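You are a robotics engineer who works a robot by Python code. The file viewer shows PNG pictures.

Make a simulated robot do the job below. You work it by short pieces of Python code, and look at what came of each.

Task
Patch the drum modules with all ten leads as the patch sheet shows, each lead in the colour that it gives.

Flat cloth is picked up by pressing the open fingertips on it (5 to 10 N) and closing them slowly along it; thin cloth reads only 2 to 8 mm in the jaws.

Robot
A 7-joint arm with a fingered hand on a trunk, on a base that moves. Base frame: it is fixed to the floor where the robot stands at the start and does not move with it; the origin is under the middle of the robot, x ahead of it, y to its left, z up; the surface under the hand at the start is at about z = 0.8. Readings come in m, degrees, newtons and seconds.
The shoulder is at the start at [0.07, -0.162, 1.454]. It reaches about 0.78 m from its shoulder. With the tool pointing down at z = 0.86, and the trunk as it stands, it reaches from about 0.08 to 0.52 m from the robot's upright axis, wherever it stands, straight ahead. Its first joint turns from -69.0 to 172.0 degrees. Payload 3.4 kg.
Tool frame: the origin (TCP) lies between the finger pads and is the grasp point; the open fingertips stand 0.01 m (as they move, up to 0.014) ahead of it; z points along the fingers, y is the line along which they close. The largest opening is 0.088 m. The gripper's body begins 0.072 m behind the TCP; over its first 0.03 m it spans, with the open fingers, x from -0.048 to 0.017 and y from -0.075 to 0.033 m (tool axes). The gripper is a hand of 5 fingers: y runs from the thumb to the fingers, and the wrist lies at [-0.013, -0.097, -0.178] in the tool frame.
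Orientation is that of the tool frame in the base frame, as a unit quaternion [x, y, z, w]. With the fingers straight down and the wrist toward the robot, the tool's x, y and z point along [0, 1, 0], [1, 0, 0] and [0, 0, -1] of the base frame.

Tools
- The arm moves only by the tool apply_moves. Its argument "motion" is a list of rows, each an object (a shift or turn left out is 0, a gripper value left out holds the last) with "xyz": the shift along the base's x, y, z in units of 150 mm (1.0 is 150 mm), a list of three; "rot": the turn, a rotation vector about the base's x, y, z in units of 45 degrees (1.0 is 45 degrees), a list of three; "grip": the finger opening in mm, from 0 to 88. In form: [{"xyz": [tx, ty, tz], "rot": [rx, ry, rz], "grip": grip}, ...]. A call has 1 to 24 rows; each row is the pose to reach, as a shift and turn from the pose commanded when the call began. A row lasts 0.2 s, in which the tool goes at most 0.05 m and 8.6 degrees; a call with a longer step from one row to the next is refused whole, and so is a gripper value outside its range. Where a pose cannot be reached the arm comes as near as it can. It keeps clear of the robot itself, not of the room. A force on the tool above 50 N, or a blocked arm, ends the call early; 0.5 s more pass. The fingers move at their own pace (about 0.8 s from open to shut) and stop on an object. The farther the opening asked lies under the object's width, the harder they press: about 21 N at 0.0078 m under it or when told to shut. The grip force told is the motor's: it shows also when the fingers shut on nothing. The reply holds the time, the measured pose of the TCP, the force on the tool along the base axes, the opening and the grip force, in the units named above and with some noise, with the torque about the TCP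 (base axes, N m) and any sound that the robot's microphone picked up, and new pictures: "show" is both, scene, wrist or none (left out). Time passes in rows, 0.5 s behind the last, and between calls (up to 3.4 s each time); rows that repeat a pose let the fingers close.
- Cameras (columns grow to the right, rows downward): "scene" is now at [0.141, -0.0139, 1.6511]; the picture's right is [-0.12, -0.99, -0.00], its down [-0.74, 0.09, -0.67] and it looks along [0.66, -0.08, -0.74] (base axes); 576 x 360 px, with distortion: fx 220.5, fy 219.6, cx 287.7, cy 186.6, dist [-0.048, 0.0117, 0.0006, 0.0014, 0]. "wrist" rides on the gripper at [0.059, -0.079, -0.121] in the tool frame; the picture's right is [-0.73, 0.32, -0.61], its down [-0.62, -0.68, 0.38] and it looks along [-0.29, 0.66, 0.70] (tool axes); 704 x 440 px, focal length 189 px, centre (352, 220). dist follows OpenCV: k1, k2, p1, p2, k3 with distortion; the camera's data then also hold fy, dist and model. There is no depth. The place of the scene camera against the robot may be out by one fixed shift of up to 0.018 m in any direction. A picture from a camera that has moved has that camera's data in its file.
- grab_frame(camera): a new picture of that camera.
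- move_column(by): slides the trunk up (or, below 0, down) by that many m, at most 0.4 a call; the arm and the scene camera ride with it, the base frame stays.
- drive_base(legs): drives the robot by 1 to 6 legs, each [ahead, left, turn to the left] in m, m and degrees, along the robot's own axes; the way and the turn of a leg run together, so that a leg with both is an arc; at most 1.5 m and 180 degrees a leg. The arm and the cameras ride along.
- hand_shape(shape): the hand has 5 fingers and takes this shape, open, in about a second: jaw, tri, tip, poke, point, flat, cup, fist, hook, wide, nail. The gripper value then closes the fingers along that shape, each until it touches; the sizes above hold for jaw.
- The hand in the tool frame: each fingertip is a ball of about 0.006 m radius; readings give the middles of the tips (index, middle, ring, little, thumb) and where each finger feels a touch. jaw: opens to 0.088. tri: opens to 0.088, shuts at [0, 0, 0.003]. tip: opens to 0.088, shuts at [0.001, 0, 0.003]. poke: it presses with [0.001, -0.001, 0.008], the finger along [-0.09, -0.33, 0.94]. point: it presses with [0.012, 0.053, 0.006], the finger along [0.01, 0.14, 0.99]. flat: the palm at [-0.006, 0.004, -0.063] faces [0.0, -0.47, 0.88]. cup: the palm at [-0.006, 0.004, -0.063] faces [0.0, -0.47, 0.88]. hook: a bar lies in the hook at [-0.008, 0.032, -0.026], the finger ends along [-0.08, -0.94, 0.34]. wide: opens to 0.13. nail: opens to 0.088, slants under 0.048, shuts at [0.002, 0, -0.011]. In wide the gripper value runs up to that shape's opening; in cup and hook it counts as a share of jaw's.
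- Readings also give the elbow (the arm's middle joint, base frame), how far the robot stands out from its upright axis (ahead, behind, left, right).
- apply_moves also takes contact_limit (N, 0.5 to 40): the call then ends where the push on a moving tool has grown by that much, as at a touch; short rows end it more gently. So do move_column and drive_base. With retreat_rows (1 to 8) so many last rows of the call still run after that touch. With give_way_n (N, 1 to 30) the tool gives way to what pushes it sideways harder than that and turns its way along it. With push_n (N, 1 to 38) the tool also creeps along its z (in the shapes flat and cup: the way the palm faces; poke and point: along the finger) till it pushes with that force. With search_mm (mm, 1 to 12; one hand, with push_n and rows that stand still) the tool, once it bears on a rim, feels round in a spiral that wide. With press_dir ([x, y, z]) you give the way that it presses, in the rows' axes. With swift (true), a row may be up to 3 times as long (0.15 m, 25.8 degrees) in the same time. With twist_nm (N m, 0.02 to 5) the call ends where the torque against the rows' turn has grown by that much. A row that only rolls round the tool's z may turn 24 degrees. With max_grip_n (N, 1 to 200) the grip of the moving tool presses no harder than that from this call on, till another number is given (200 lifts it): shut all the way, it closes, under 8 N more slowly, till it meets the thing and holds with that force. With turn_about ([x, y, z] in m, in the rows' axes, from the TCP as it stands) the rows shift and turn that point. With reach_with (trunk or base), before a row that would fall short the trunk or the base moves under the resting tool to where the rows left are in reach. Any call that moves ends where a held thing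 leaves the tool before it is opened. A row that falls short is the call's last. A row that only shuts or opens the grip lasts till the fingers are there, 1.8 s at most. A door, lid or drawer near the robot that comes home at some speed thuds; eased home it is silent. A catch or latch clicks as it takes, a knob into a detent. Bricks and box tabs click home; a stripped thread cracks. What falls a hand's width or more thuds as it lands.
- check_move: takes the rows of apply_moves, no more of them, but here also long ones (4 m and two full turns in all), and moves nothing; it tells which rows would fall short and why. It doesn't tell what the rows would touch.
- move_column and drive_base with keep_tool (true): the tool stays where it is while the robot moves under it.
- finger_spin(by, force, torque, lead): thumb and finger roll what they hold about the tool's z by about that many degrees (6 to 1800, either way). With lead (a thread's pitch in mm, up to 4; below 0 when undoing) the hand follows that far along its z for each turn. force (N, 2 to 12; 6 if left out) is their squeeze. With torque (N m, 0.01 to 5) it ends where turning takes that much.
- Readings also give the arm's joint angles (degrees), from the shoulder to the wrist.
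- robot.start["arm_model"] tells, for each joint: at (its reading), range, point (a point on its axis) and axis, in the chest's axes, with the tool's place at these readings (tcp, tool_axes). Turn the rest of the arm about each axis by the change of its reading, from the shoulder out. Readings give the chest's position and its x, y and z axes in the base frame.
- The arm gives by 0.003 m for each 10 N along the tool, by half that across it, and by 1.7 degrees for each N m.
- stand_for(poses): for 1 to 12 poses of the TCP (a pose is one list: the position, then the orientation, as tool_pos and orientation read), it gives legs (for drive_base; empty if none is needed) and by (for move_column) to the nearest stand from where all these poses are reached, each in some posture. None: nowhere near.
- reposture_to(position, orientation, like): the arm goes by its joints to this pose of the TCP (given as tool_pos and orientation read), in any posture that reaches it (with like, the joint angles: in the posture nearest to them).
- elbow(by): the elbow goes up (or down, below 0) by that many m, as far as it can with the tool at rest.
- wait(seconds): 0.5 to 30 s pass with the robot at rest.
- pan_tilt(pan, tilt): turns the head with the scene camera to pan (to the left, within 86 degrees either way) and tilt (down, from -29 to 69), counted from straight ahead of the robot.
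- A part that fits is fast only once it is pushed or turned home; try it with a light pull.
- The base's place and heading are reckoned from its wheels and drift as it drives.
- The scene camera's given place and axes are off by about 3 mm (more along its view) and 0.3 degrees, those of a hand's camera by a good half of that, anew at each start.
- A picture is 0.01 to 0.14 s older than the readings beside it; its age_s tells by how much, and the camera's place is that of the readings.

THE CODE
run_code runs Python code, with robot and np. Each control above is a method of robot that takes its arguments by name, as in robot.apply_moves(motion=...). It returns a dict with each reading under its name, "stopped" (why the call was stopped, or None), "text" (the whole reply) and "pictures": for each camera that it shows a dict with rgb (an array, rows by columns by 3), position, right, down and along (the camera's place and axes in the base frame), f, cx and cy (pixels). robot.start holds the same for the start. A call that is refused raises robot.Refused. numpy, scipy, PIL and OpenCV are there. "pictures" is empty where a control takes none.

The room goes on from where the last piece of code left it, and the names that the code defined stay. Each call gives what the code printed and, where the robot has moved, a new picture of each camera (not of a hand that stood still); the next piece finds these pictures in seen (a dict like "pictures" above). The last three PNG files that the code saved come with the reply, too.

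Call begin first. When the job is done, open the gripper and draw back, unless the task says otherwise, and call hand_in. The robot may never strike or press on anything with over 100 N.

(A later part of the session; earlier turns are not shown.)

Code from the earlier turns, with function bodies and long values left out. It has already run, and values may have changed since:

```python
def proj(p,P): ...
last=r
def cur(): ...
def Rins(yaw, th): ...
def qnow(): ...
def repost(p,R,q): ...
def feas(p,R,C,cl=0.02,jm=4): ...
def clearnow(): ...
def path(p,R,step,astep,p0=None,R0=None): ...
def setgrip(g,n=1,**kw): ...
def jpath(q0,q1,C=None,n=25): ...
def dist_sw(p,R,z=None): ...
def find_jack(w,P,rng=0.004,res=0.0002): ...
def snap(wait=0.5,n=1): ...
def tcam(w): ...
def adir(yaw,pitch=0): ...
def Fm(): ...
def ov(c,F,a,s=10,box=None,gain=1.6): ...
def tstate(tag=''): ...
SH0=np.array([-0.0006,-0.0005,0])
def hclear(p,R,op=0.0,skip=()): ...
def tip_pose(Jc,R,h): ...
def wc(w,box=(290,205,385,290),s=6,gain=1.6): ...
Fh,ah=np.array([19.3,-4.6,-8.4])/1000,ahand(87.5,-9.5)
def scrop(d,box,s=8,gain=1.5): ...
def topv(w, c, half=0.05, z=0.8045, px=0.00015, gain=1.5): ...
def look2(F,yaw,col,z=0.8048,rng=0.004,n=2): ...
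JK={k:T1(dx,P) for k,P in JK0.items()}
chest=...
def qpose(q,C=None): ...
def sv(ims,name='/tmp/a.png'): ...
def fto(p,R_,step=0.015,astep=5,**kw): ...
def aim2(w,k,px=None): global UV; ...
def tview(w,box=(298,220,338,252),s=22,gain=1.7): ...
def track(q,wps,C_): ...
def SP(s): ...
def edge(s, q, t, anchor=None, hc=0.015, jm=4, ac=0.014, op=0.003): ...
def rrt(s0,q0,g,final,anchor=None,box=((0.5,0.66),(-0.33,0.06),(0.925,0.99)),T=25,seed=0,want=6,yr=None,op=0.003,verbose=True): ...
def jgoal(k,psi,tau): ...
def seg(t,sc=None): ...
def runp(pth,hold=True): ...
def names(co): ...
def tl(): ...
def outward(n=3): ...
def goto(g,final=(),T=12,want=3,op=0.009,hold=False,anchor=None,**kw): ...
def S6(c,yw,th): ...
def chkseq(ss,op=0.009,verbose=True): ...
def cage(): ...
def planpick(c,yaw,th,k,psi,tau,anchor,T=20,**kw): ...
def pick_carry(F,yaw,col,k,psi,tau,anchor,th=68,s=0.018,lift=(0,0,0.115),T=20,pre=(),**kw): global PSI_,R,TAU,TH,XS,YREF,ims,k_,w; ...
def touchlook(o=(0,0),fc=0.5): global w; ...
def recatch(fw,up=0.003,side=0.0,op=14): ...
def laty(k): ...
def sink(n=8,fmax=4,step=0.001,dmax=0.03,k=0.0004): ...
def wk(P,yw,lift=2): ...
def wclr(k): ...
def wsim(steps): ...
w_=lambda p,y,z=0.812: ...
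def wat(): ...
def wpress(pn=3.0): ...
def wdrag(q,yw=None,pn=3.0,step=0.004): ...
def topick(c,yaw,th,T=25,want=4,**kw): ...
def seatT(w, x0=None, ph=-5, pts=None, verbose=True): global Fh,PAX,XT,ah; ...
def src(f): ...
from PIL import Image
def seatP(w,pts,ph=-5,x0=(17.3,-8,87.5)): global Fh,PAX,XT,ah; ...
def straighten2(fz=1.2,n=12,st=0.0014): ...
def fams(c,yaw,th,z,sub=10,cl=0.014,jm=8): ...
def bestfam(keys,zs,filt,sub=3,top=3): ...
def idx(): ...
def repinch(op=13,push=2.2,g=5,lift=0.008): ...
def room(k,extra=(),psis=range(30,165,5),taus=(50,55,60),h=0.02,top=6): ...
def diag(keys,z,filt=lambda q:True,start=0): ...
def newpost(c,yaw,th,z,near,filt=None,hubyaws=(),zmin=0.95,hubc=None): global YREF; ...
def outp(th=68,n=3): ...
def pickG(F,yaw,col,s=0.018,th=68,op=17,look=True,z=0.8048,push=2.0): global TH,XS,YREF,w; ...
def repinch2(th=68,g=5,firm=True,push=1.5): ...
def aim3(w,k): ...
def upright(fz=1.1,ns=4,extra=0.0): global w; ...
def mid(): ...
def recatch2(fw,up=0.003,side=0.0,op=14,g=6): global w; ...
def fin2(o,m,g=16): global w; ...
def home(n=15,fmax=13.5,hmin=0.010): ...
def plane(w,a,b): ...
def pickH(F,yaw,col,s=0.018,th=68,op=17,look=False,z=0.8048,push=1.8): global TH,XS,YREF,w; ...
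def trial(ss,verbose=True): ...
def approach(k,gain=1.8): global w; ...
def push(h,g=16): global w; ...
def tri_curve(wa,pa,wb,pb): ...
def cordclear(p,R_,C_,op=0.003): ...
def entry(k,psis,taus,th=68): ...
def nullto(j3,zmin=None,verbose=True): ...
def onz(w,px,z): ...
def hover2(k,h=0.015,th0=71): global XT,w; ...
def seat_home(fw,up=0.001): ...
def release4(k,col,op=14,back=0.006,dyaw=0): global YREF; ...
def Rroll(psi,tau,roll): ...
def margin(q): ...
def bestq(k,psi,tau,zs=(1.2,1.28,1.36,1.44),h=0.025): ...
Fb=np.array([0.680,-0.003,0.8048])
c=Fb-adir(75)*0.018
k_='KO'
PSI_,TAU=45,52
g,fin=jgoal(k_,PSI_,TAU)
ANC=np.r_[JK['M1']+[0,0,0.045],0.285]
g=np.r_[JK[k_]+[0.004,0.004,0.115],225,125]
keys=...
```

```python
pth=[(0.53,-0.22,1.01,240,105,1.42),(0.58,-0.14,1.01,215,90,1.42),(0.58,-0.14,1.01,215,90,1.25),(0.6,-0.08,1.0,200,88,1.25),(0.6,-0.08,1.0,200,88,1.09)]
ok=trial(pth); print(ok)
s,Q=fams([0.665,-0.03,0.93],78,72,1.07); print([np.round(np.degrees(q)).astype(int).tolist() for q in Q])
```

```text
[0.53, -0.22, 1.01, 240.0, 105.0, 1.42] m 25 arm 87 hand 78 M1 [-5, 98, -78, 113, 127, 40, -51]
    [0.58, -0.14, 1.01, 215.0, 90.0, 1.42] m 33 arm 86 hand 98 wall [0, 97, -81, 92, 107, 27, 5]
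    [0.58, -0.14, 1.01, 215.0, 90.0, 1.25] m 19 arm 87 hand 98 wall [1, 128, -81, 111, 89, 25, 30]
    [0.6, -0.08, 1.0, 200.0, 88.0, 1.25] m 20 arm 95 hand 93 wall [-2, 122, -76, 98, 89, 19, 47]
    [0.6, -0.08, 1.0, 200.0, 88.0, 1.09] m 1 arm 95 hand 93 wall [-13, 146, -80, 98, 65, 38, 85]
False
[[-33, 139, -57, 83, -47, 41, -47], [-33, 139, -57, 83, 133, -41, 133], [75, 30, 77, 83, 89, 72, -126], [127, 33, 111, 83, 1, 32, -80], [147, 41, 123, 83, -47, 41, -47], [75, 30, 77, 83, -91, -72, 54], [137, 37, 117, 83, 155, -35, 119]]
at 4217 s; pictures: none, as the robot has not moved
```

```python
base=[(0.53,-0.22,1.01,240,105,1.42),(0.58,-0.14,1.01,215,90,1.42),(0.58,-0.14,1.01,215,90,1.25),(0.6,-0.06,0.98,200,88,1.25),(0.6,-0.06,0.98,200,88,1.15)]
for tail in ([(0.62,-0.04,0.96,160,85,1.15),(0.64,-0.03,0.94,120,80,1.15),(0.64,-0.03,0.94,120,80,1.07),(0.665,-0.03,0.90,80,72,1.07)],
             [(0.62,-0.02,0.96,190,70,1.15),(0.63,-0.02,0.95,150,70,1.15),(0.63,-0.02,0.95,150,70,1.07),(0.64,-0.03,0.93,120,75,1.07),(0.665,-0.03,0.88,80,72,1.07)]):
    print(trial(base+tail))
```

```text
[0.53, -0.22, 1.01, 240.0, 105.0, 1.42] m 25 arm 87 hand 78 M1 [-5, 98, -78, 113, 127, 40, -51]
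    [0.58, -0.14, 1.01, 215.0, 90.0, 1.42] m 33 arm 86 hand 98 wall [0, 97, -81, 92, 107, 27, 5]
    [0.58, -0.14, 1.01, 215.0, 90.0, 1.25] m 19 arm 87 hand 98 wall [1, 128, -81, 111, 89, 25, 30]
    [0.6, -0.06, 0.98, 200.0, 88.0, 1.25] m 21 arm 95 hand 93 wall [-6, 117, -72, 91, 84, 18, 52]
    [0.6, -0.06, 0.98, 200.0, 88.0, 1.15] m 13 arm 95 hand 93 wall [-13, 134, -75, 95, 72, 29, 74]
    [0.62, -0.04, 0.96, 160.0, 85.0, 1.15] m 12 arm 99 hand 96 wall [-23, 135, -68, 98, 120, 10, 67]
    [0.64, -0.03, 0.94, 120.0, 80.0, 1.15] m 8 arm 95 hand 98 case [-45, 139, -61, 94, 149, -2, 89]
    [0.64, -0.03, 0.94, 120.0, 80.0, 1.07] m 3 arm 97 hand 98 case [-29, 144, -66, 94, 143, -13, 86]
    [0.665, -0.03, 0.9, 80.0, 72.0, 1.07] m 3 arm 53 hand 76 case [-45, 140, -60, 85, 148, -31, 125]
True
    [0.53, -0.22, 1.01, 240.0, 105.0, 1.42] m 25 arm 87 hand 78 M1 [-5, 98, -78, 113, 127, 40, -51]
    [0.58, -0.14, 1.01, 215.0, 90.0, 1.42] m 33 arm 86 hand 98 wall [0, 97, -81, 92, 107, 27, 5]
    [0.58, -0.14, 1.01, 215.0, 90.0, 1.25] m 19 arm 87 hand 98 wall [1, 128, -81, 111, 89, 25, 30]
    [0.6, -0.06, 0.98, 200.0, 88.0, 1.25] m 21 arm 95 hand 93 wall [-6, 117, -72, 91, 84, 18, 52]
    [0.6, -0.06, 0.98, 200.0, 88.0, 1.15] m 13 arm 95 hand 93 wall [-13, 134, -75, 95, 72, 29, 74]
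    [0.62, -0.02, 0.96, 190.0, 70.0, 1.15] m 16 arm 40 hand 38 wall [-19, 121, -76, 74, 68, 46, 100]
    [0.63, -0.02, 0.95, 150.0, 70.0, 1.15] m 19 arm 46 hand 43 wall [-19, 128, -70, 94, 120, 16, 79]
    [0.63, -0.02, 0.95, 150.0, 70.0, 1.07] m 15 arm 87 hand 98 wall [15, 132, -72, 94, 102, -12, 79]
    [0.64, -0.03, 0.93, 120.0, 75.0, 1.07] m 5 arm 98 hand 89 case [-26, 142, -66, 97, 115, -8, 115]
    [0.665, -0.03, 0.88, 80.0, 72.0, 1.07] m 5 arm 76 hand 65 case [-40, 135, -54, 84, 130, -34, 139]
True
at 4217 s; pictures: none, as the robot has not moved
```

```python
setgrip(18,n=2)
pth=base+[(0.62,-0.02,0.96,190,70,1.15),(0.63,-0.02,0.95,150,70,1.15),(0.63,-0.02,0.95,150,70,1.07)]
runp([np.array(x,float) for x in pth],hold=False); print(trial([(0.64,-0.03,0.93,120,75,1.07),(0.665,-0.035,0.88,80,72,1.07)]))
```

```text
[0.53, -0.22, 1.01, 240.0, 105.0, 1.42] w 18.3 f 0.0 [-5, 98, -78, 114, 128, 40, -51] 0.089
   [0.58, -0.14, 1.01, 215.0, 90.0, 1.42] w 18.3 f 0.0 [-1, 98, -80, 93, 109, 28, 2] 0.086
   [0.58, -0.14, 1.01, 215.0, 90.0, 1.25] w 18.3 f 0.0 [2, 128, -81, 112, 92, 25, 26] 0.102
   [0.6, -0.06, 0.98, 200.0, 88.0, 1.25] w 18.3 f 0.0 [-4, 117, -73, 92, 85, 17, 50] 0.095
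   [0.6, -0.06, 0.98, 200.0, 88.0, 1.15] w 18.3 f 0.2 [-13, 135, -75, 96, 73, 30, 73] 0.095
   [0.62, -0.02, 0.96, 190.0, 70.0, 1.15] w 18.3 f 0.1 [-19, 122, -76, 75, 68, 46, 100] 0.041
   [0.63, -0.02, 0.95, 150.0, 70.0, 1.15] w 18.3 f 0.0 [-21, 130, -71, 95, 122, 18, 78] 0.103
   [0.63, -0.02, 0.95, 150.0, 70.0, 1.07] w 18.3 f 0.1 [10, 134, -72, 95, 103, -8, 81] 0.102
    [0.64, -0.03, 0.93, 120.0, 75.0, 1.07] m 4 arm 98 hand 89 case [-27, 143, -66, 97, 119, -7, 111]
    [0.665, -0.035, 0.88, 80.0, 72.0, 1.07] m 4 arm 67 hand 65 case [-42, 137, -56, 86, 135, -32, 137]
True
at 4242 s; pictures: scene, wrist
```

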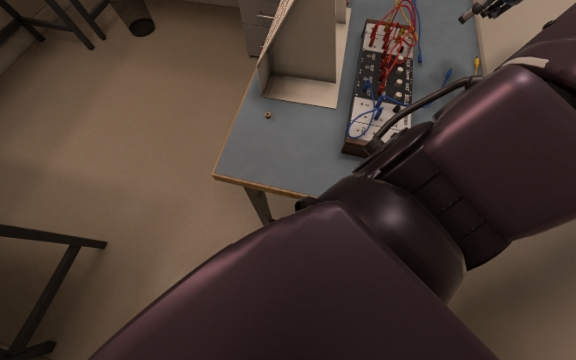

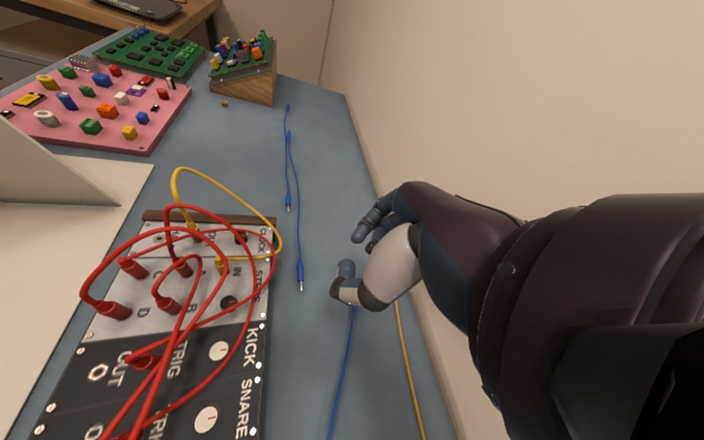

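```python
pth=[(0.655,-0.03,0.90,130,72,1.07),(0.668,-0.035,0.86,95,70,1.07),(0.672,-0.035,0.84,77,68,1.07)]
ok=trial(pth)
if ok:
    runp([np.array(x,float) for x in pth],hold=False); F2,y2,rms,w=look2(Fb,75,'b',rng=0.008); sv([IML,topv(w,F2[:2],half=0.04,px=0.00015)])
```

```text
[0.655, -0.03, 0.9, 130.0, 72.0, 1.07] m 9 arm 81 hand 75 case [-32, 138, -71, 98, 127, 11, 98]
    [0.668, -0.035, 0.86, 95.0, 70.0, 1.07] m 6 arm 30 hand 59 case [-53, 140, -61, 93, 149, -6, 120]
    [0.672, -0.035, 0.84, 77.0, 68.0, 1.07] m 7 arm 21 hand 45 table [-58, 138, -55, 85, 148, -22, 137]
   [0.66, -0.03, 0.9, 130.0, 72.0, 1.07] w 18.3 f 0.0 [-32, 139, -72, 99, 128, 13, 99] 0.081
   elbow by 0.012 -> [0.4671, -0.2525, 1.2071]
   [0.67, -0.04, 0.86, 95.0, 70.0, 1.07] w 18.3 f 0.1 [-46, 138, -60, 94, 112, -11, 152] 0.055
   [0.67, -0.04, 0.84, 77.0, 68.0, 1.07] w 18.3 f 0.1 [-47, 133, -51, 86, 122, -29, 155] 0.063
  plug [ 0.697  -0.0068  0.8048] yaw 73.8 rms 0.18 | edge [0.4 0.7] -1.1
at 4253 s; pictures: scene, wrist, a.png
```

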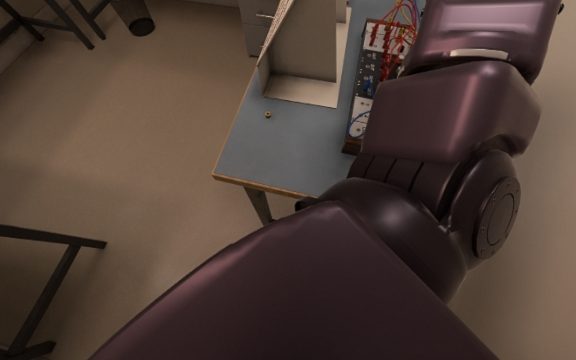

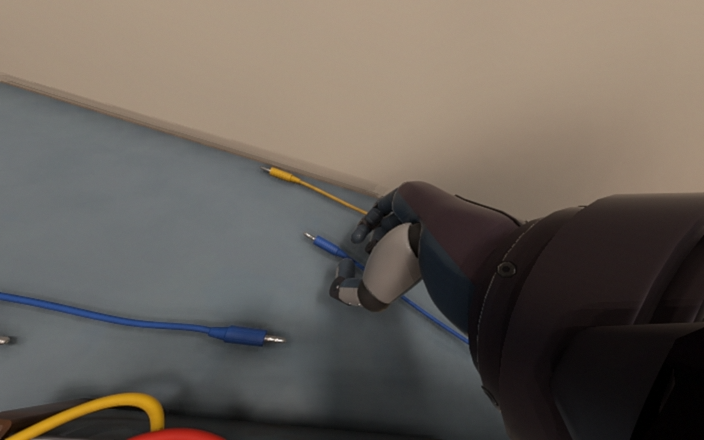

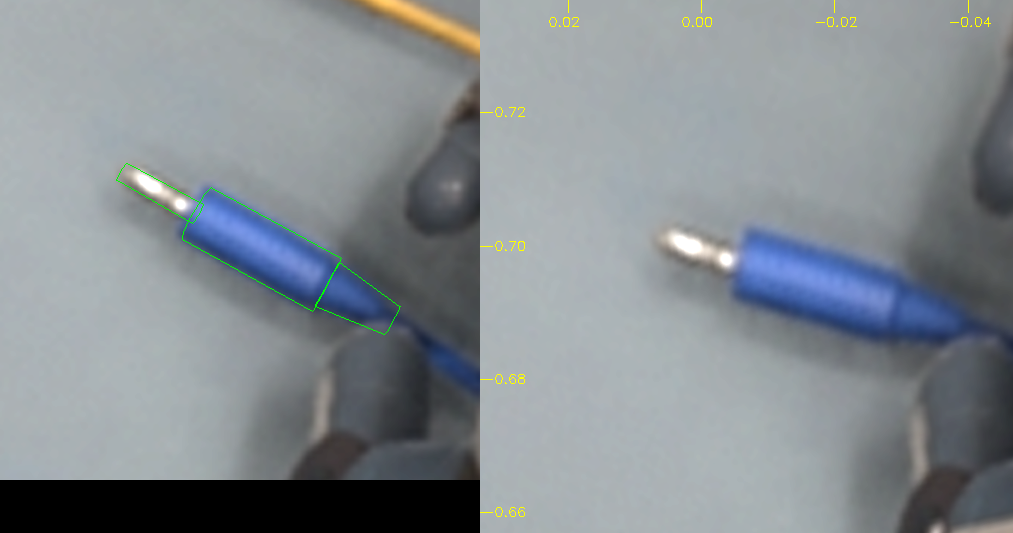

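```python
c=F2-adir(y2)*0.018
car=[np.r_[c+[0,0,0.02],y2,68,1.07],np.r_[c+[0,0,0.002],y2,68,1.07],np.r_[c+[-0.01,-0.015,0.045],85,72,1.07],(0.63,-0.07,0.93,120,82,1.07),(0.56,-0.085,0.985,165,98,1.07),(0.50,-0.07,0.985,205,115,1.07),np.r_[g,1.07],np.r_[fin[0],1.07],np.r_[fin[1],1.07]]
print(trial(car))
```

```text
[0.692, -0.024, 0.825, 73.841, 68.0, 1.07] m 17 arm 64 hand 30 table [-49, 127, -47, 78, 123, -34, 153]
    [0.692, -0.024, 0.807, 73.841, 68.0, 1.07] m 14 arm 64 hand 12 table [-52, 125, -44, 76, 121, -34, 155]
    [0.682, -0.039, 0.85, 85.0, 72.0, 1.07] m 16 arm 64 hand 21 table [-39, 131, -55, 87, 116, -28, 147]
    [0.63, -0.07, 0.93, 120.0, 82.0, 1.07] m 3 arm 71 hand 63 case [-16, 144, -63, 105, 98, -22, 124]
    [0.56, -0.085, 0.985, 165.0, 98.0, 1.07] m 2 arm 51 hand 60 sheet [7, 144, -53, 111, 89, -36, 78]
    [0.5, -0.07, 0.985, 205.0, 115.0, 1.07] m 4 arm 41 hand 50 sheet [14, 134, -43, 114, 71, -40, 50]
    [0.466, -0.06, 0.96, 225.0, 125.0, 1.07] m 14 arm 35 hand 29 sheet [15, 127, -42, 117, 51, -38, 46]
    [0.462, -0.064, 0.9, 225.0, 142.0, 1.07] m 16 arm 18 hand 18 sheet [9, 113, -41, 124, 22, -65, 56]
    [0.462, -0.064, 0.865, 225.0, 142.0, 1.07] m 15 arm 18 hand 10 case [6, 107, -42, 122, 16, -66, 58]
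True
at 4253 s; pictures: none, as the robot has not moved
```

```python
for zt in (1.14,1.2,1.28):
    car2=[np.r_[c+[0,0,0.002],y2,68,1.07],np.r_[c+[-0.01,-0.015,0.045],85,72,1.07],(0.65,-0.055,0.89,115,84,1.07),(0.65,-0.055,0.89,115,84,zt),(0.56,-0.085,0.985,165,100,zt),(0.50,-0.07,0.985,205,115,zt),np.r_[g,zt],np.r_[fin[0],zt],np.r_[fin[1],zt]]
    print(zt,trial(car2))
```

```text
[0.692, -0.024, 0.807, 73.841, 68.0, 1.07] m 13 arm 64 hand 12 table [-53, 125, -44, 76, 121, -34, 155]
    [0.682, -0.039, 0.85, 85.0, 72.0, 1.07] m 16 arm 64 hand 21 table [-39, 131, -55, 87, 116, -27, 147]
    [0.65, -0.055, 0.89, 115.0, 84.0, 1.07] m 10 arm 70 hand 60 case [-23, 137, -61, 97, 103, -23, 123]
    [0.65, -0.055, 0.89, 115.0, 84.0, 1.14] m 12 arm 91 hand 61 case [-39, 131, -55, 95, 88, -16, 145]
    [0.56, -0.085, 0.985, 165.0, 100.0, 1.14] m 0 arm 47 hand 56 sheet [-19, 147, -57, 113, 60, -15, 121]
    [0.5, -0.07, 0.985, 205.0, 115.0, 1.14] m 0 arm 40 hand 49 sheet [-10, 140, -47, 116, 38, -24, 96]
    [0.466, -0.06, 0.96, 225.0, 125.0, 1.14] m 9 arm 35 hand 29 sheet [-8, 130, -42, 117, 20, -33, 86]
    [0.462, -0.064, 0.9, 225.0, 142.0, 1.14] m 17 arm 18 hand 18 sheet [-27, 117, -27, 119, 11, -64, 81]
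    [0.462, -0.064, 0.865, 225.0, 142.0, 1.14] m 15 arm 18 hand 10 case [-36, 110, -19, 116, 8, -66, 79]
1.14 False
    [0.692, -0.024, 0.807, 73.841, 68.0, 1.07] m 13 arm 64 hand 12 table [-53, 125, -44, 76, 121, -34, 155]
    [0.682, -0.039, 0.85, 85.0, 72.0, 1.07] m 16 arm 64 hand 21 table [-39, 131, -55, 87, 116, -27, 147]
    [0.65, -0.055, 0.89, 115.0, 84.0, 1.07] m 10 arm 70 hand 60 case [-23, 137, -61, 97, 103, -23, 123]
    [0.65, -0.055, 0.89, 115.0, 84.0, 1.2] m 12 arm 91 hand 61 case [-47, 123, -44, 90, 74, -21, 158]
    [0.56, -0.085, 0.985, 165.0, 100.0, 1.2] m 8 arm 47 hand 56 sheet [-25, 139, -52, 113, 40, -22, 140]
    [0.5, -0.07, 0.985, 205.0, 115.0, 1.2] m 9 arm 40 hand 49 sheet [-22, 135, -44, 115, 18, -29, 118]
    [0.466, -0.06, 0.96, 225.0, 125.0, 1.2] m 14 arm 35 hand 29 sheet [-27, 128, -37, 115, 3, -38, 108]
    [0.462, -0.064, 0.9, 225.0, 142.0, 1.2] m 11 arm 18 hand 18 sheet [-55, 123, -15, 113, 7, -65, 99]
    [0.462, -0.064, 0.865, 225.0, 142.0, 1.2] m 0 arm 18 hand 10 case [-66, 118, -5, 108, 5, -67, 97]
1.2 False
    [0.692, -0.024, 0.807, 73.841, 68.0, 1.07] m 13 arm 64 hand 12 table [-53, 125, -44, 76, 121, -34, 155]
    [0.682, -0.039, 0.85, 85.0, 72.0, 1.07] m 16 arm 64 hand 21 table [-39, 131, -55, 87, 116, -27, 147]
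    [0.65, -0.055, 0.89, 115.0, 84.0, 1.07] m 10 arm 70 hand 60 case [-23, 137, -61, 97, 103, -23, 123]
    [0.65, -0.055, 0.89, 115.0, 84.0, 1.28] m 6 arm 91 hand 61 case [-60, 104, -16, 79, 64, -36, 153]
    [0.56, -0.085, 0.985, 165.0, 100.0, 1.28] m 12 arm 47 hand 56 sheet [-35, 126, -43, 108, 32, -31, 147]
    [0.5, -0.07, 0.985, 205.0, 115.0, 1.28] m 19 arm 40 hand 49 sheet [-41, 128, -35, 109, 8, -36, 131]
    [0.466, -0.06, 0.96, 225.0, 125.0, 1.28] m 14 arm 35 hand 29 sheet [-52, 125, -25, 107, -5, -44, 122]
    [0.462, -0.064, 0.9, 225.0, 142.0, 1.28] m -50 arm -1000 hand 18 sheet [-66, 124, -13, 105, 1, -56, 113]
    [0.462, -0.064, 0.865, 225.0, 142.0, 1.28] m -50 arm -1000 hand 10 case [-66, 124, -13, 105, 1, -56, 113]
1.28 False
at 4253 s; pictures: none, as the robot has not moved
```

```python
def nullj(j,val,verbose=True):
    q0=qnow(); Q,E=feas(*cur(),chest(),cl=0.015,jm=6); Q=list(Q); chain=[]; q=q0
    for it in range(60):
        c_=[x for x in Q if np.abs(x-q).max()<np.radians(22) and abs(np.degrees(x[j])-val)<abs(np.degrees(q[j])-val)-0.5]
        if not c_: break
        q=min(c_,key=lambda x:abs(np.degrees(x[j])-val)); chain.append(q)
    for q in chain:
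        cc,zz,ps=jpath(qnow(),q)
        if cc<0.012: print('  stop',cc); break
        repost(*qpose(q),q)
    if verbose: print('  null',len(chain),last['joint angles'],'%.3f'%clearnow())
seg(np.r_[c+[0,0,0.04],y2,68,1.07]); nullj(0,-22)
car=[np.r_[c+[0,0,0.002],y2,68,1.07],np.r_[c+[-0.01,-0.015,0.045],85,72,1.07],(0.63,-0.07,0.925,120,84,1.07),(0.56,-0.085,0.98,165,100,1.07),(0.50,-0.07,0.98,205,115,1.07),np.r_[g,1.07],np.r_[fin[0],1.07],np.r_[fin[1],1.07]]
print(trial(car))
```

```text
null 2 [-19.1, 115.8, -46.5, 78.5, 94.1, -55.5, 159.6] 0.063
    [0.692, -0.024, 0.807, 73.841, 68.0, 1.07] m 9 arm 63 hand 12 table [-25, 111, -41, 76, 90, -55, 163]
    [0.682, -0.039, 0.85, 85.0, 72.0, 1.07] m 10 arm 64 hand 21 table [-16, 121, -53, 88, 91, -47, 155]
    [0.63, -0.07, 0.925, 120.0, 84.0, 1.07] m 11 arm 72 hand 62 case [-1, 136, -59, 104, 88, -40, 123]
    [0.56, -0.085, 0.98, 165.0, 100.0, 1.07] m 8 arm 47 hand 56 sheet [13, 139, -50, 111, 84, -46, 79]
    [0.5, -0.07, 0.98, 205.0, 115.0, 1.07] m 9 arm 40 hand 49 sheet [18, 131, -43, 115, 69, -44, 50]
    [0.466, -0.06, 0.96, 225.0, 125.0, 1.07] m 17 arm 35 hand 29 sheet [17, 126, -43, 117, 52, -40, 44]
    [0.462, -0.064, 0.9, 225.0, 142.0, 1.07] m 16 arm 18 hand 18 sheet [11, 112, -42, 124, 22, -65, 54]
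    [0.462, -0.064, 0.865, 225.0, 142.0, 1.07] m 14 arm 18 hand 10 case [8, 107, -43, 122, 16, -67, 57]
True
at 4256 s; pictures: scene, wrist
```

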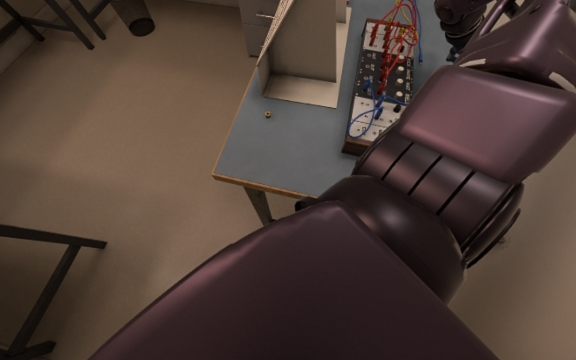

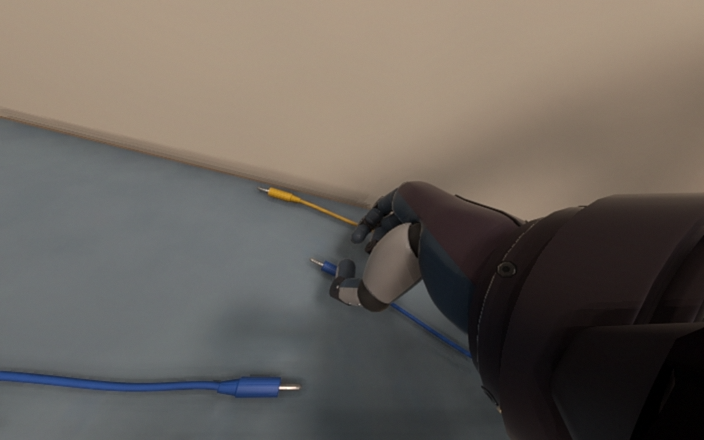

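```python
ok=pickH(F2+adir(y2)*0.0005,y2,'b',look=True); print(ok)
```

```text
plug [ 0.6981 -0.0075  0.8048] yaw 72.5 rms 0.25 | edge [0.4 0.9] -0.3
  down 0.1  shut -1.3 w 6.1 f 2.8 Fz 1.4 sep 19.1 I[  2.9   6.9 -10.6] T[  2.5 -12.2 -11.4] t0[-0.3 -3.6  0.6] t4[-0.7  5.5  0.3]
  lift w 5.9 f 2.9 Fz 0.0 sep 19.2 I[ 3.4  6.9 -9.7] T[  2.5 -12.2 -11.4] t0[-0.4 -4.1 -0.6] t4[-0.4  5.4  0.6]
  outward 0.3
  firm w 4.4 f 3.5 Fz 0.2 sep 18.4 I[ 3.4  6.9 -9.7] T[  1.4 -11.2 -12. ] t0[-0.9 -4.2  1.1] t4[-0.7  4.8  2.2]
  cap w 4.5 f 3.0 Fz 0.2 sep 18.4 I[ 3.4  6.9 -9.7] T[  1.4 -11.2 -12. ] t0[ 0.1 -4.5  1.3] t4[0.2 5.5 2.3]
  outward 3.3
  seat front [20.7 -3.8 -3.9] z -11.2 phi -5.0 ym -2.0 tip [33.6 -5.   1.3] n 41 rms 0.94
True
at 4268 s; pictures: scene, wrist, a.png
```

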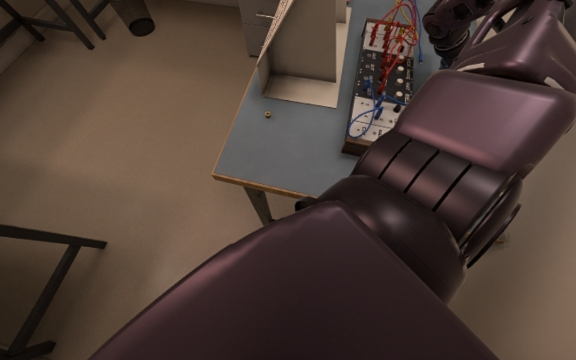

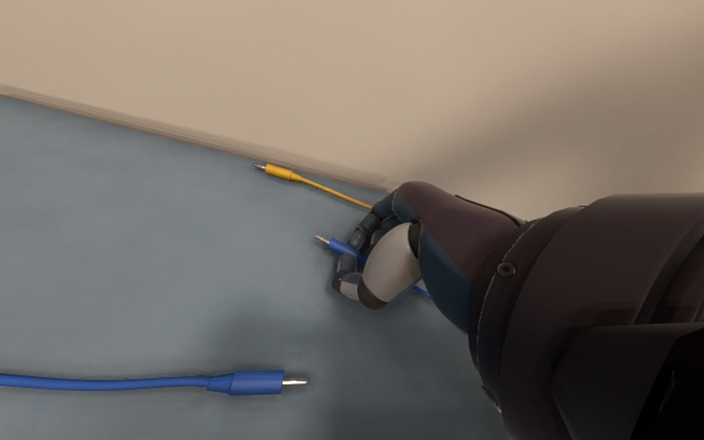

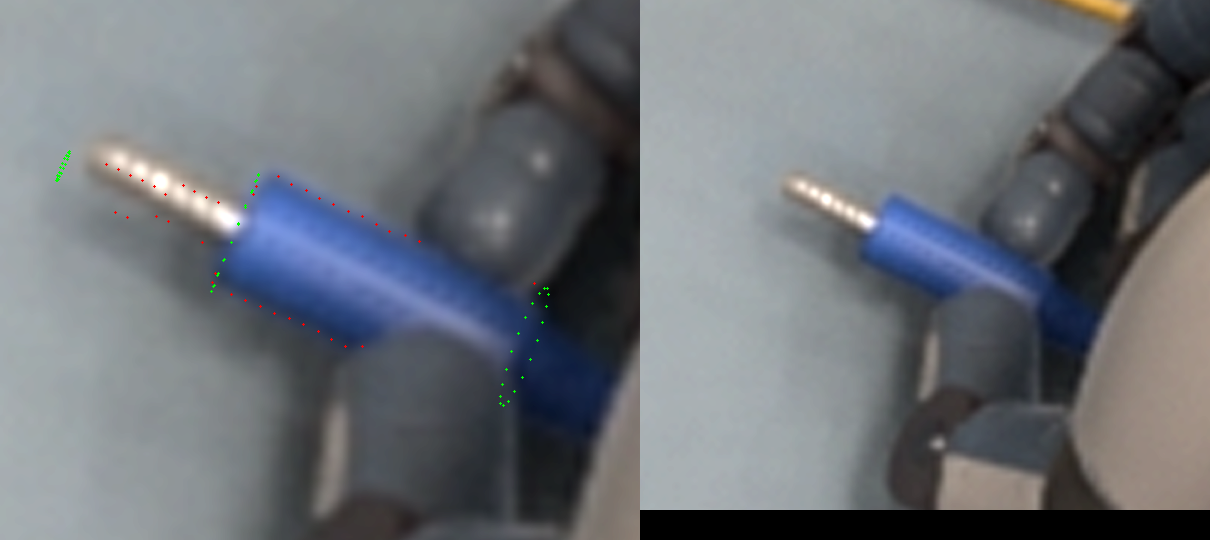

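```python
repinch2(68,firm=False); w=snap(n=2); XT=(19,-10,70); im=seatT(w); sv([im,wc(w)])
```

```text
z 0.8053
  shut w 6.1 f 2.9 Fz 2.0 sep 17.1 I[  3.5   7.8 -10.1] T[  1.2  -9.  -11.9] t0[-1.9 -1.6  1. ] t4[0.1 3.6 1.9]
  lift w 6.1 f 3.0 Fz 0.1 sep 17.1 I[  3.5   7.8 -10.1] T[  1.2  -9.  -11.9] t0[-1.3 -3.3 -0.3] t4[0.  3.7 1.6]
  outward 3.0
  seat s 18.8 z -9.9 theta 71.0 ym -0.6 tip [33.4 -3.5  0.7] n 42 rms 0.82
at 4277 s; pictures: scene, wrist, a.png
```

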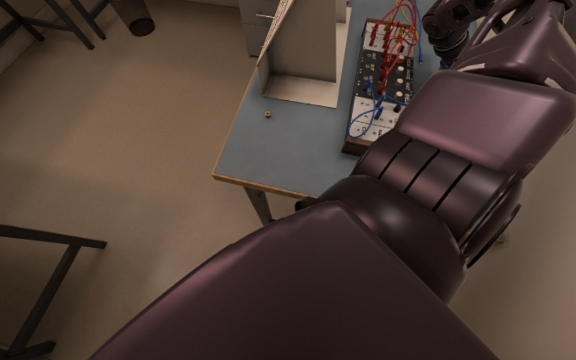

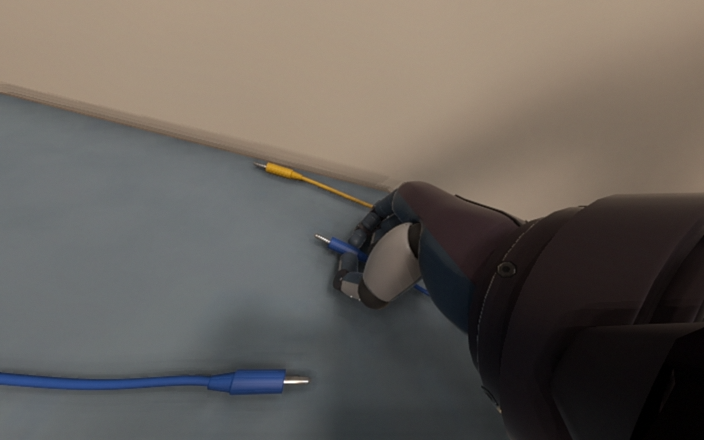

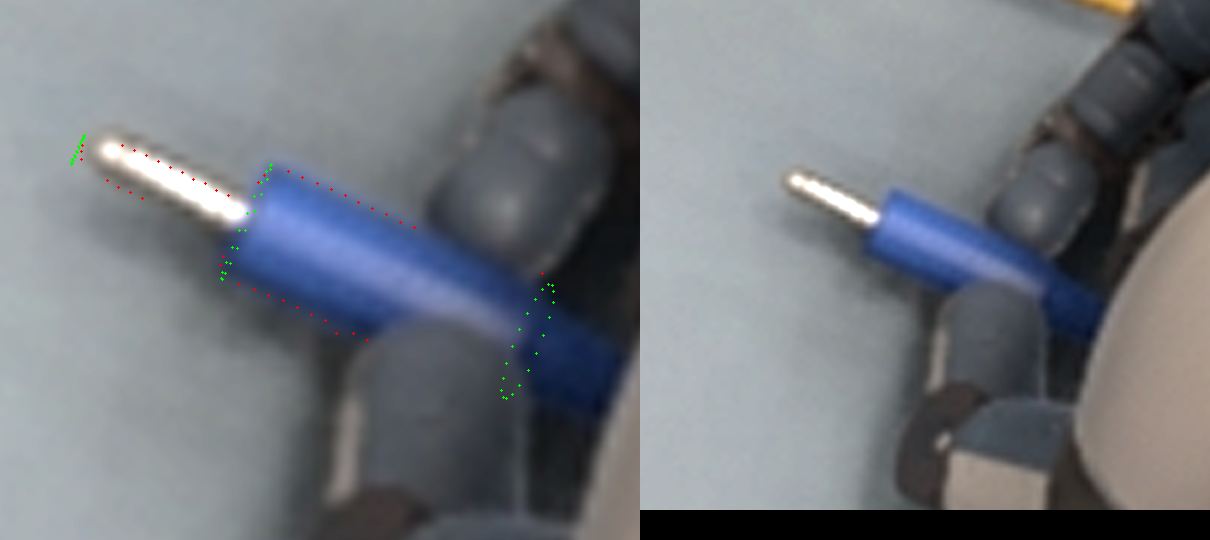

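```python
ims=[]; ok=runp([np.array(x,float) for x in car[1:5]]); w=snap(n=2); sv(ims); Image.fromarray(scrop(w,(100,60,560,440),s=3,gain=1.4)).save('/tmp/b.png')
```

```text
[0.68, -0.04, 0.85, 85.0, 72.0, 1.07] w 6.1 f 3.1 [-13, 121, -54, 88, 90, -48, 156] 0.066
   [0.63, -0.07, 0.92, 120.0, 84.0, 1.07] w 6.1 f 3.2 [-2, 137, -60, 105, 89, -38, 124] 0.110
   [0.56, -0.08, 0.98, 165.0, 100.0, 1.07] w 6.1 f 3.2 [18, 136, -49, 112, 82, -51, 78] 0.047
   [0.5, -0.07, 0.98, 205.0, 115.0, 1.07] w 6.1 f 3.3 [16, 133, -44, 115, 69, -41, 51] 0.055
at 4287 s; pictures: scene, wrist, b.png
```

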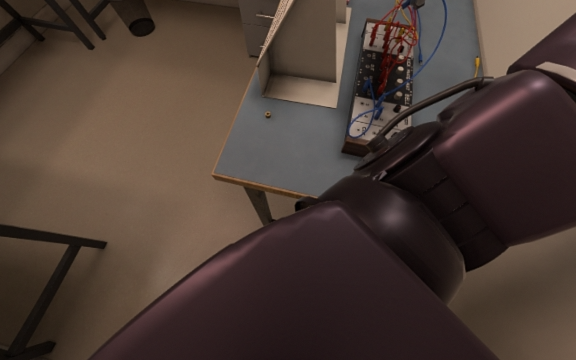

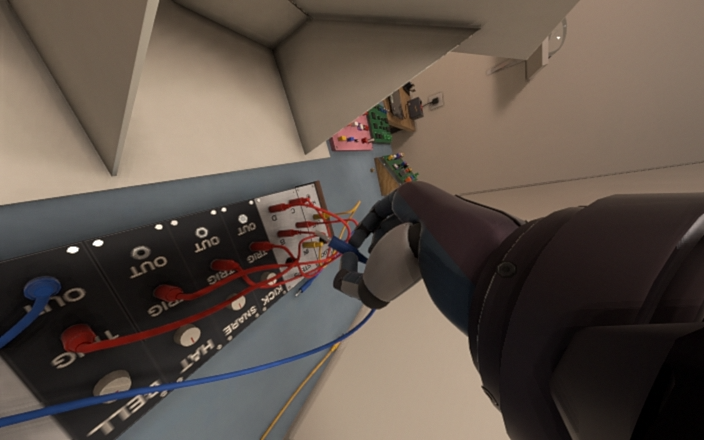

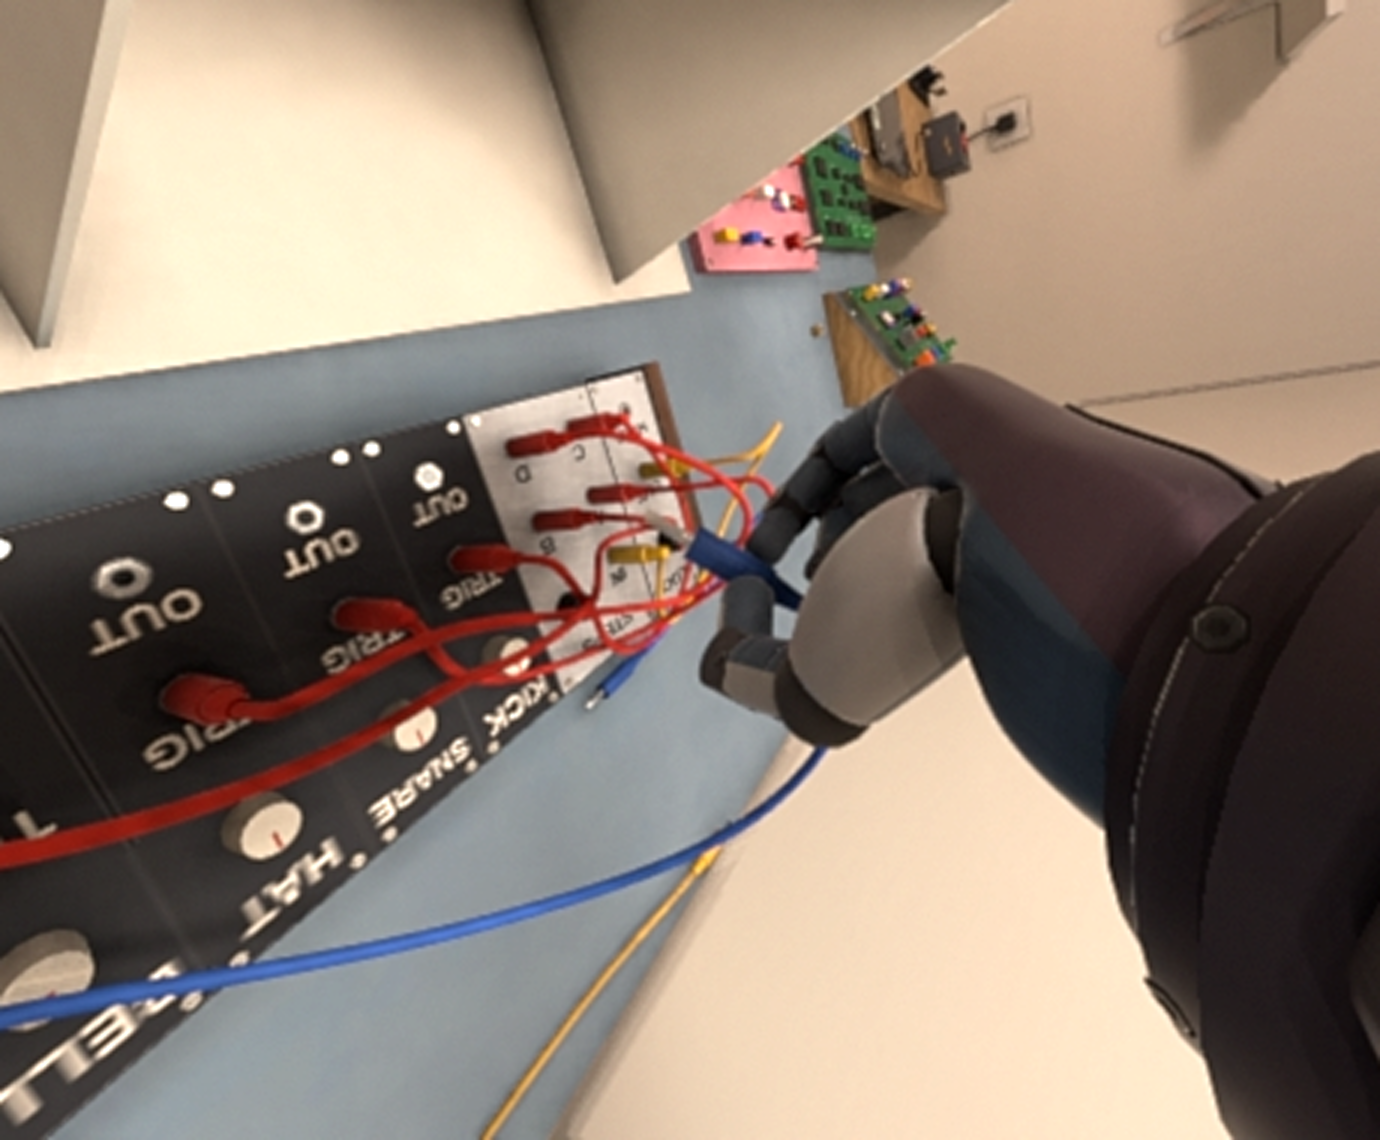

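```python
ims=[]; ok=runp([np.array(car[5],float)]); 
print(trial(car[6:8])); r=fto(*SP(np.array(car[6],float)),step=0.008,astep=3,contact_limit=3); print(r['stopped']); YREF=225
w=snap(n=2); tstate(); print(clearnow(),last['joint angles']); sv([ov(tcam(w),Fh,ah,s=10,box=(305,220,369,274)),scrop(w,(230,160,430,320),s=4,gain=1.8)])
```

```text
[0.47, -0.06, 0.96, 225.0, 125.0, 1.07] w 6.1 f 3.1 [14, 128, -42, 118, 50, -39, 47] 0.033
    [0.462, -0.064, 0.9, 225.0, 142.0, 1.07] m 17 arm 18 hand 18 sheet [8, 113, -41, 124, 22, -64, 56]
    [0.462, -0.064, 0.865, 225.0, 142.0, 1.07] m 15 arm 18 hand 10 case [5, 108, -41, 122, 16, -66, 58]
True
None
 w 6.1 f 2.7 Fz -0.3 sep 17.1 I[  3.5   7.8 -10.1] T[  1.2  -9.  -11.9] t0[-0.7 -3.7  1.1] t4[0.7 4.1 2.5]
0.019922642222528847 [8.3, 113.3, -41.1, 124.4, 21.6, -64.4, 57.2]
at 4293 s; pictures: scene, wrist, a.png
```

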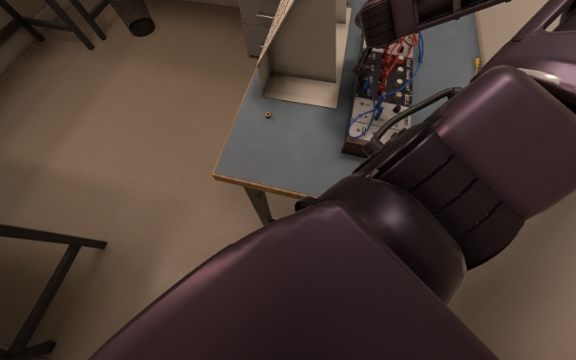

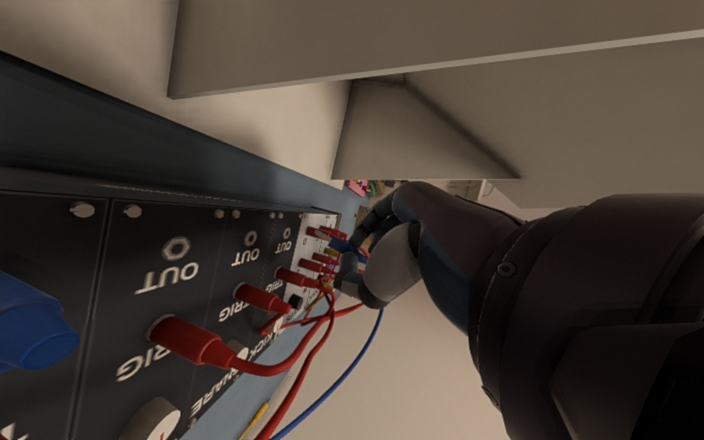

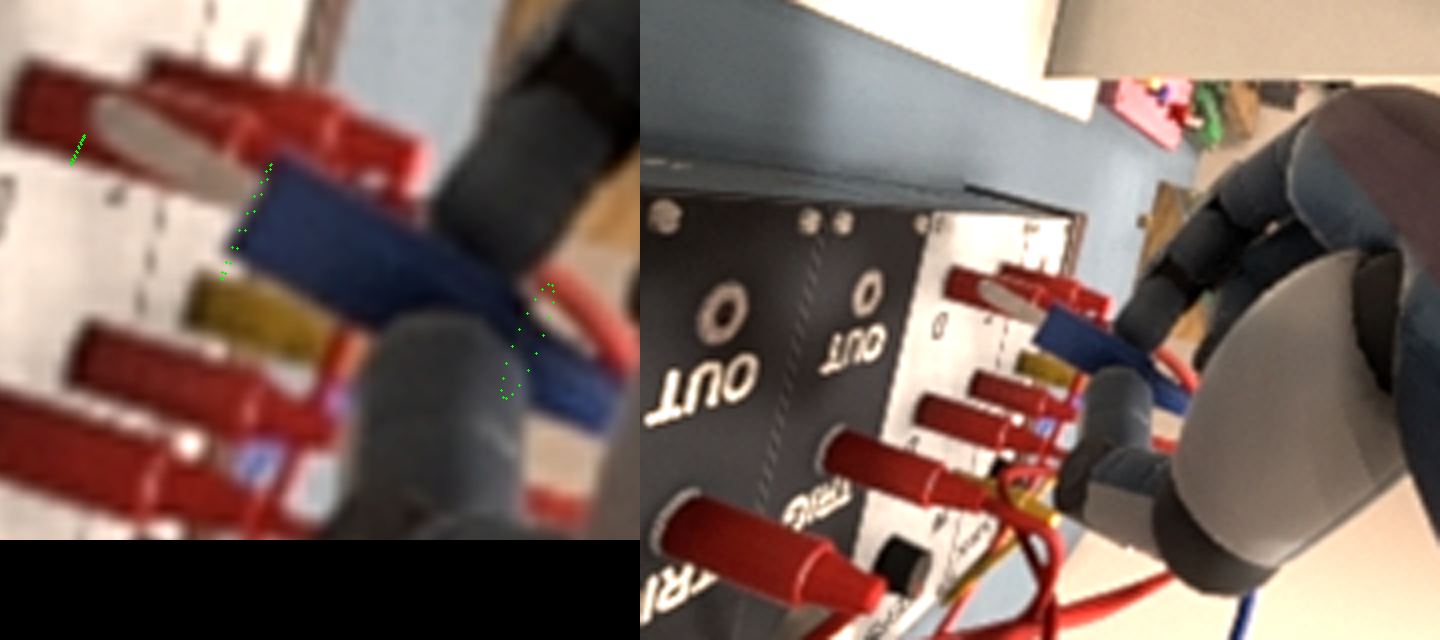

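```python
im1=seatP(w,((314.3,230.0),(330.6,240.6)),x0=(18,-9,80)); im2=seatT(w); print(outward(3),tl()); sv([im1,im2])
for ph in (-5,0,5): seatP(w,((314.3,230.0),(330.6,240.6)),ph=ph,x0=(18,-9,80))
```

```text
seat [19.3 -7.8 86.5] res [ 0.5  0.5 -0.5 -0.6] ym -0.6
  seat s 19.3 z -10.0 theta 81.1 ym -0.6 tip [35.2 -3.5 -4.9] n 47 rms 0.92
0.003116723786420871 [[-0.0006 -0.0041  0.0016]
 [ 0.0003  0.0037  0.0021]]
  seat [19.3 -7.8 86.5] res [ 0.5  0.5 -0.5 -0.6] ym -0.6
  seat [18.6 -7.1 80.2] res [ 0.6  0.5 -0.6 -0.6] ym -0.6
  seat [18.4 -6.2 74.5] res [ 0.9  0.4 -0.8 -0.5] ym -0.6
at 4294 s; pictures: scene, wrist, a.png
```

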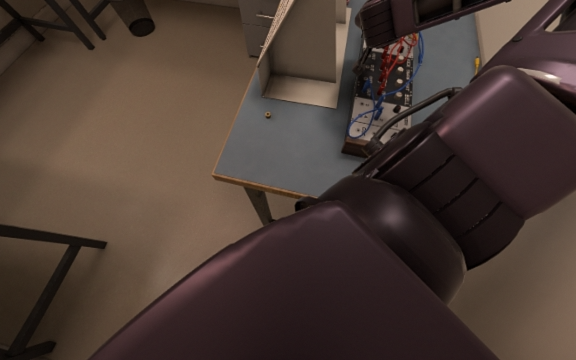

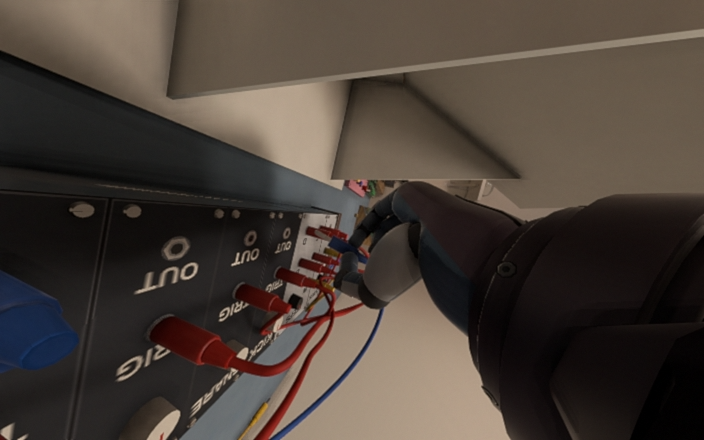

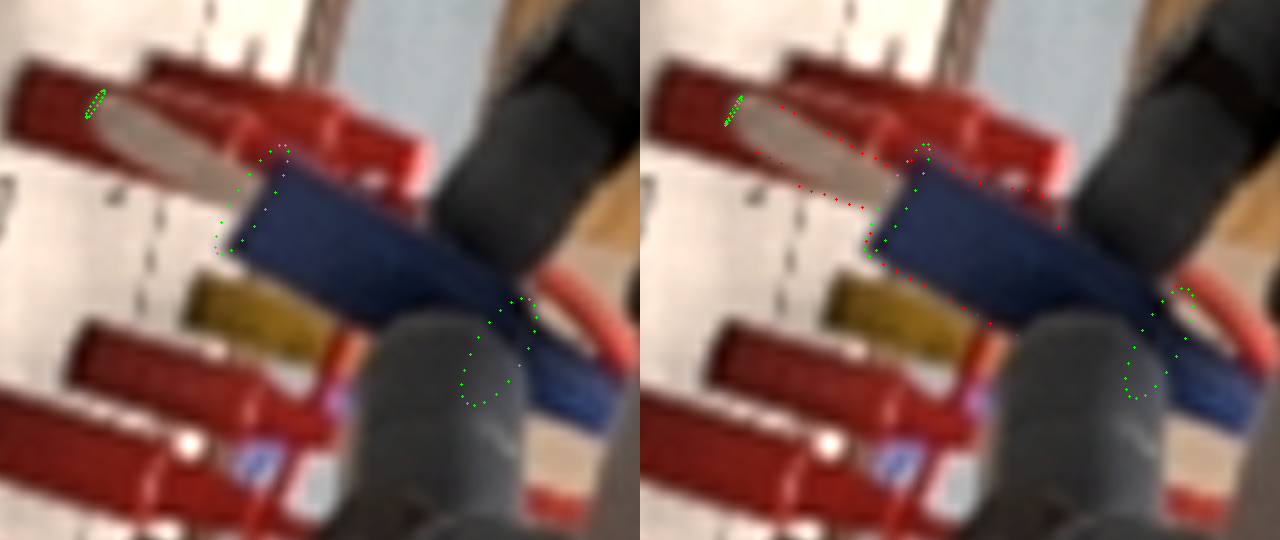

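```python
entry('KO',[42,45,48],[52,56,60],th=82)
im2=seatT(w,x0=(19,-9,81))
for psi,tau in ((45,52),(45,56),(48,56),(48,60)):
    R_=Rins(psi,tau); t=tip_pose(JK[k_]+SH0,R_,0.0); t=t if isinstance(t,tuple) else (t,R_); m,cl,q=track(qnow(),path(*t,0.01,3),chest()); print(psi,tau,round(m),round(cl*1000),np.round(np.degrees(q)),hclear(*t,0.003,skip=(k_,)))
```

```text
42 52: 3KT/14ST/9ST/11ST | 56: 5KT/14ST/10ST/12ST | 60: 7KT/13sheet/10ST/11case
45 52: 2KT/13ST/8ST/10ST | 56: 4KT/13ST/9ST/10ST | 60: 7KT/13ST/9ST/10case
48 52: 1KT/11ST/7ST/9ST | 56: 4KT/12ST/7ST/9ST | 60: 6KT/12ST/7ST/6case
  seat s 19.3 z -10.1 theta 80.9 ym -0.6 tip [35.2 -3.5 -4.8] n 47 rms 0.91
45 52 18 22 [  7. 110. -44. 120.  17. -62.  59.] (0.0022, 'KT')
45 56 14 21 [  5. 109. -42. 121.  14. -67.  58.] (0.0044, 'KT')
48 56 17 22 [  6. 110. -45. 122.  12. -64.  59.] (0.0033, 'KT')
48 60 12 21 [  4. 108. -43. 122.   9. -69.  57.] (0.0055, 'KT')
at 4294 s; pictures: none, as the robot has not moved
```

```python
PSI_,TAU=45,58; R=Rins(PSI_,TAU)
t=tip_pose(JK[k_]+SH0,R,0.016); t=t if isinstance(t,tuple) else (t,R)
r=fto(*t,step=0.006,astep=2,contact_limit=3,hold=2); print(r['stopped']); w=snap(n=3); tstate(); im=seatT(w); print(outward(2),last['joint angles'],Fm(),clearnow())
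f=find_jack(w,JK[k_]+SH0); print(f[:2] if f is not None else None); aim2(w,k_,f[0] if (f is not None and f[1]>0.55) else proj(w,JK[k_]+SH0)[0]); sv([im,tview(w,box=(280,205,340,250),s=12,gain=2)])
```

```text
None
 w 6.1 f 3.0 Fz 0.1 sep 17.1 I[  3.5   7.8 -10.1] T[  1.2  -9.  -11.9] t0[-1.2 -3.6  1.3] t4[1.2 4.1 1.4]
  seat s 18.6 z -8.5 theta 83.7 ym -0.6 tip [34.8 -3.4 -5. ] n 49 rms 0.83
0.0025012536701201522 [5.3, 109.7, -40.6, 123.3, 15.3, -70.2, 55.6] [-0.13  0.27  0.  ] 0.02178004709428652
(array([296.5171, 224.2594]), 0.7239167871105281)
  J shift [0.3 0.6 0.7] tip [-0.9 -0.2 15.6] axis [-0.41  0.17 -0.9 ]
at 4296 s; pictures: scene, wrist, a.png
```

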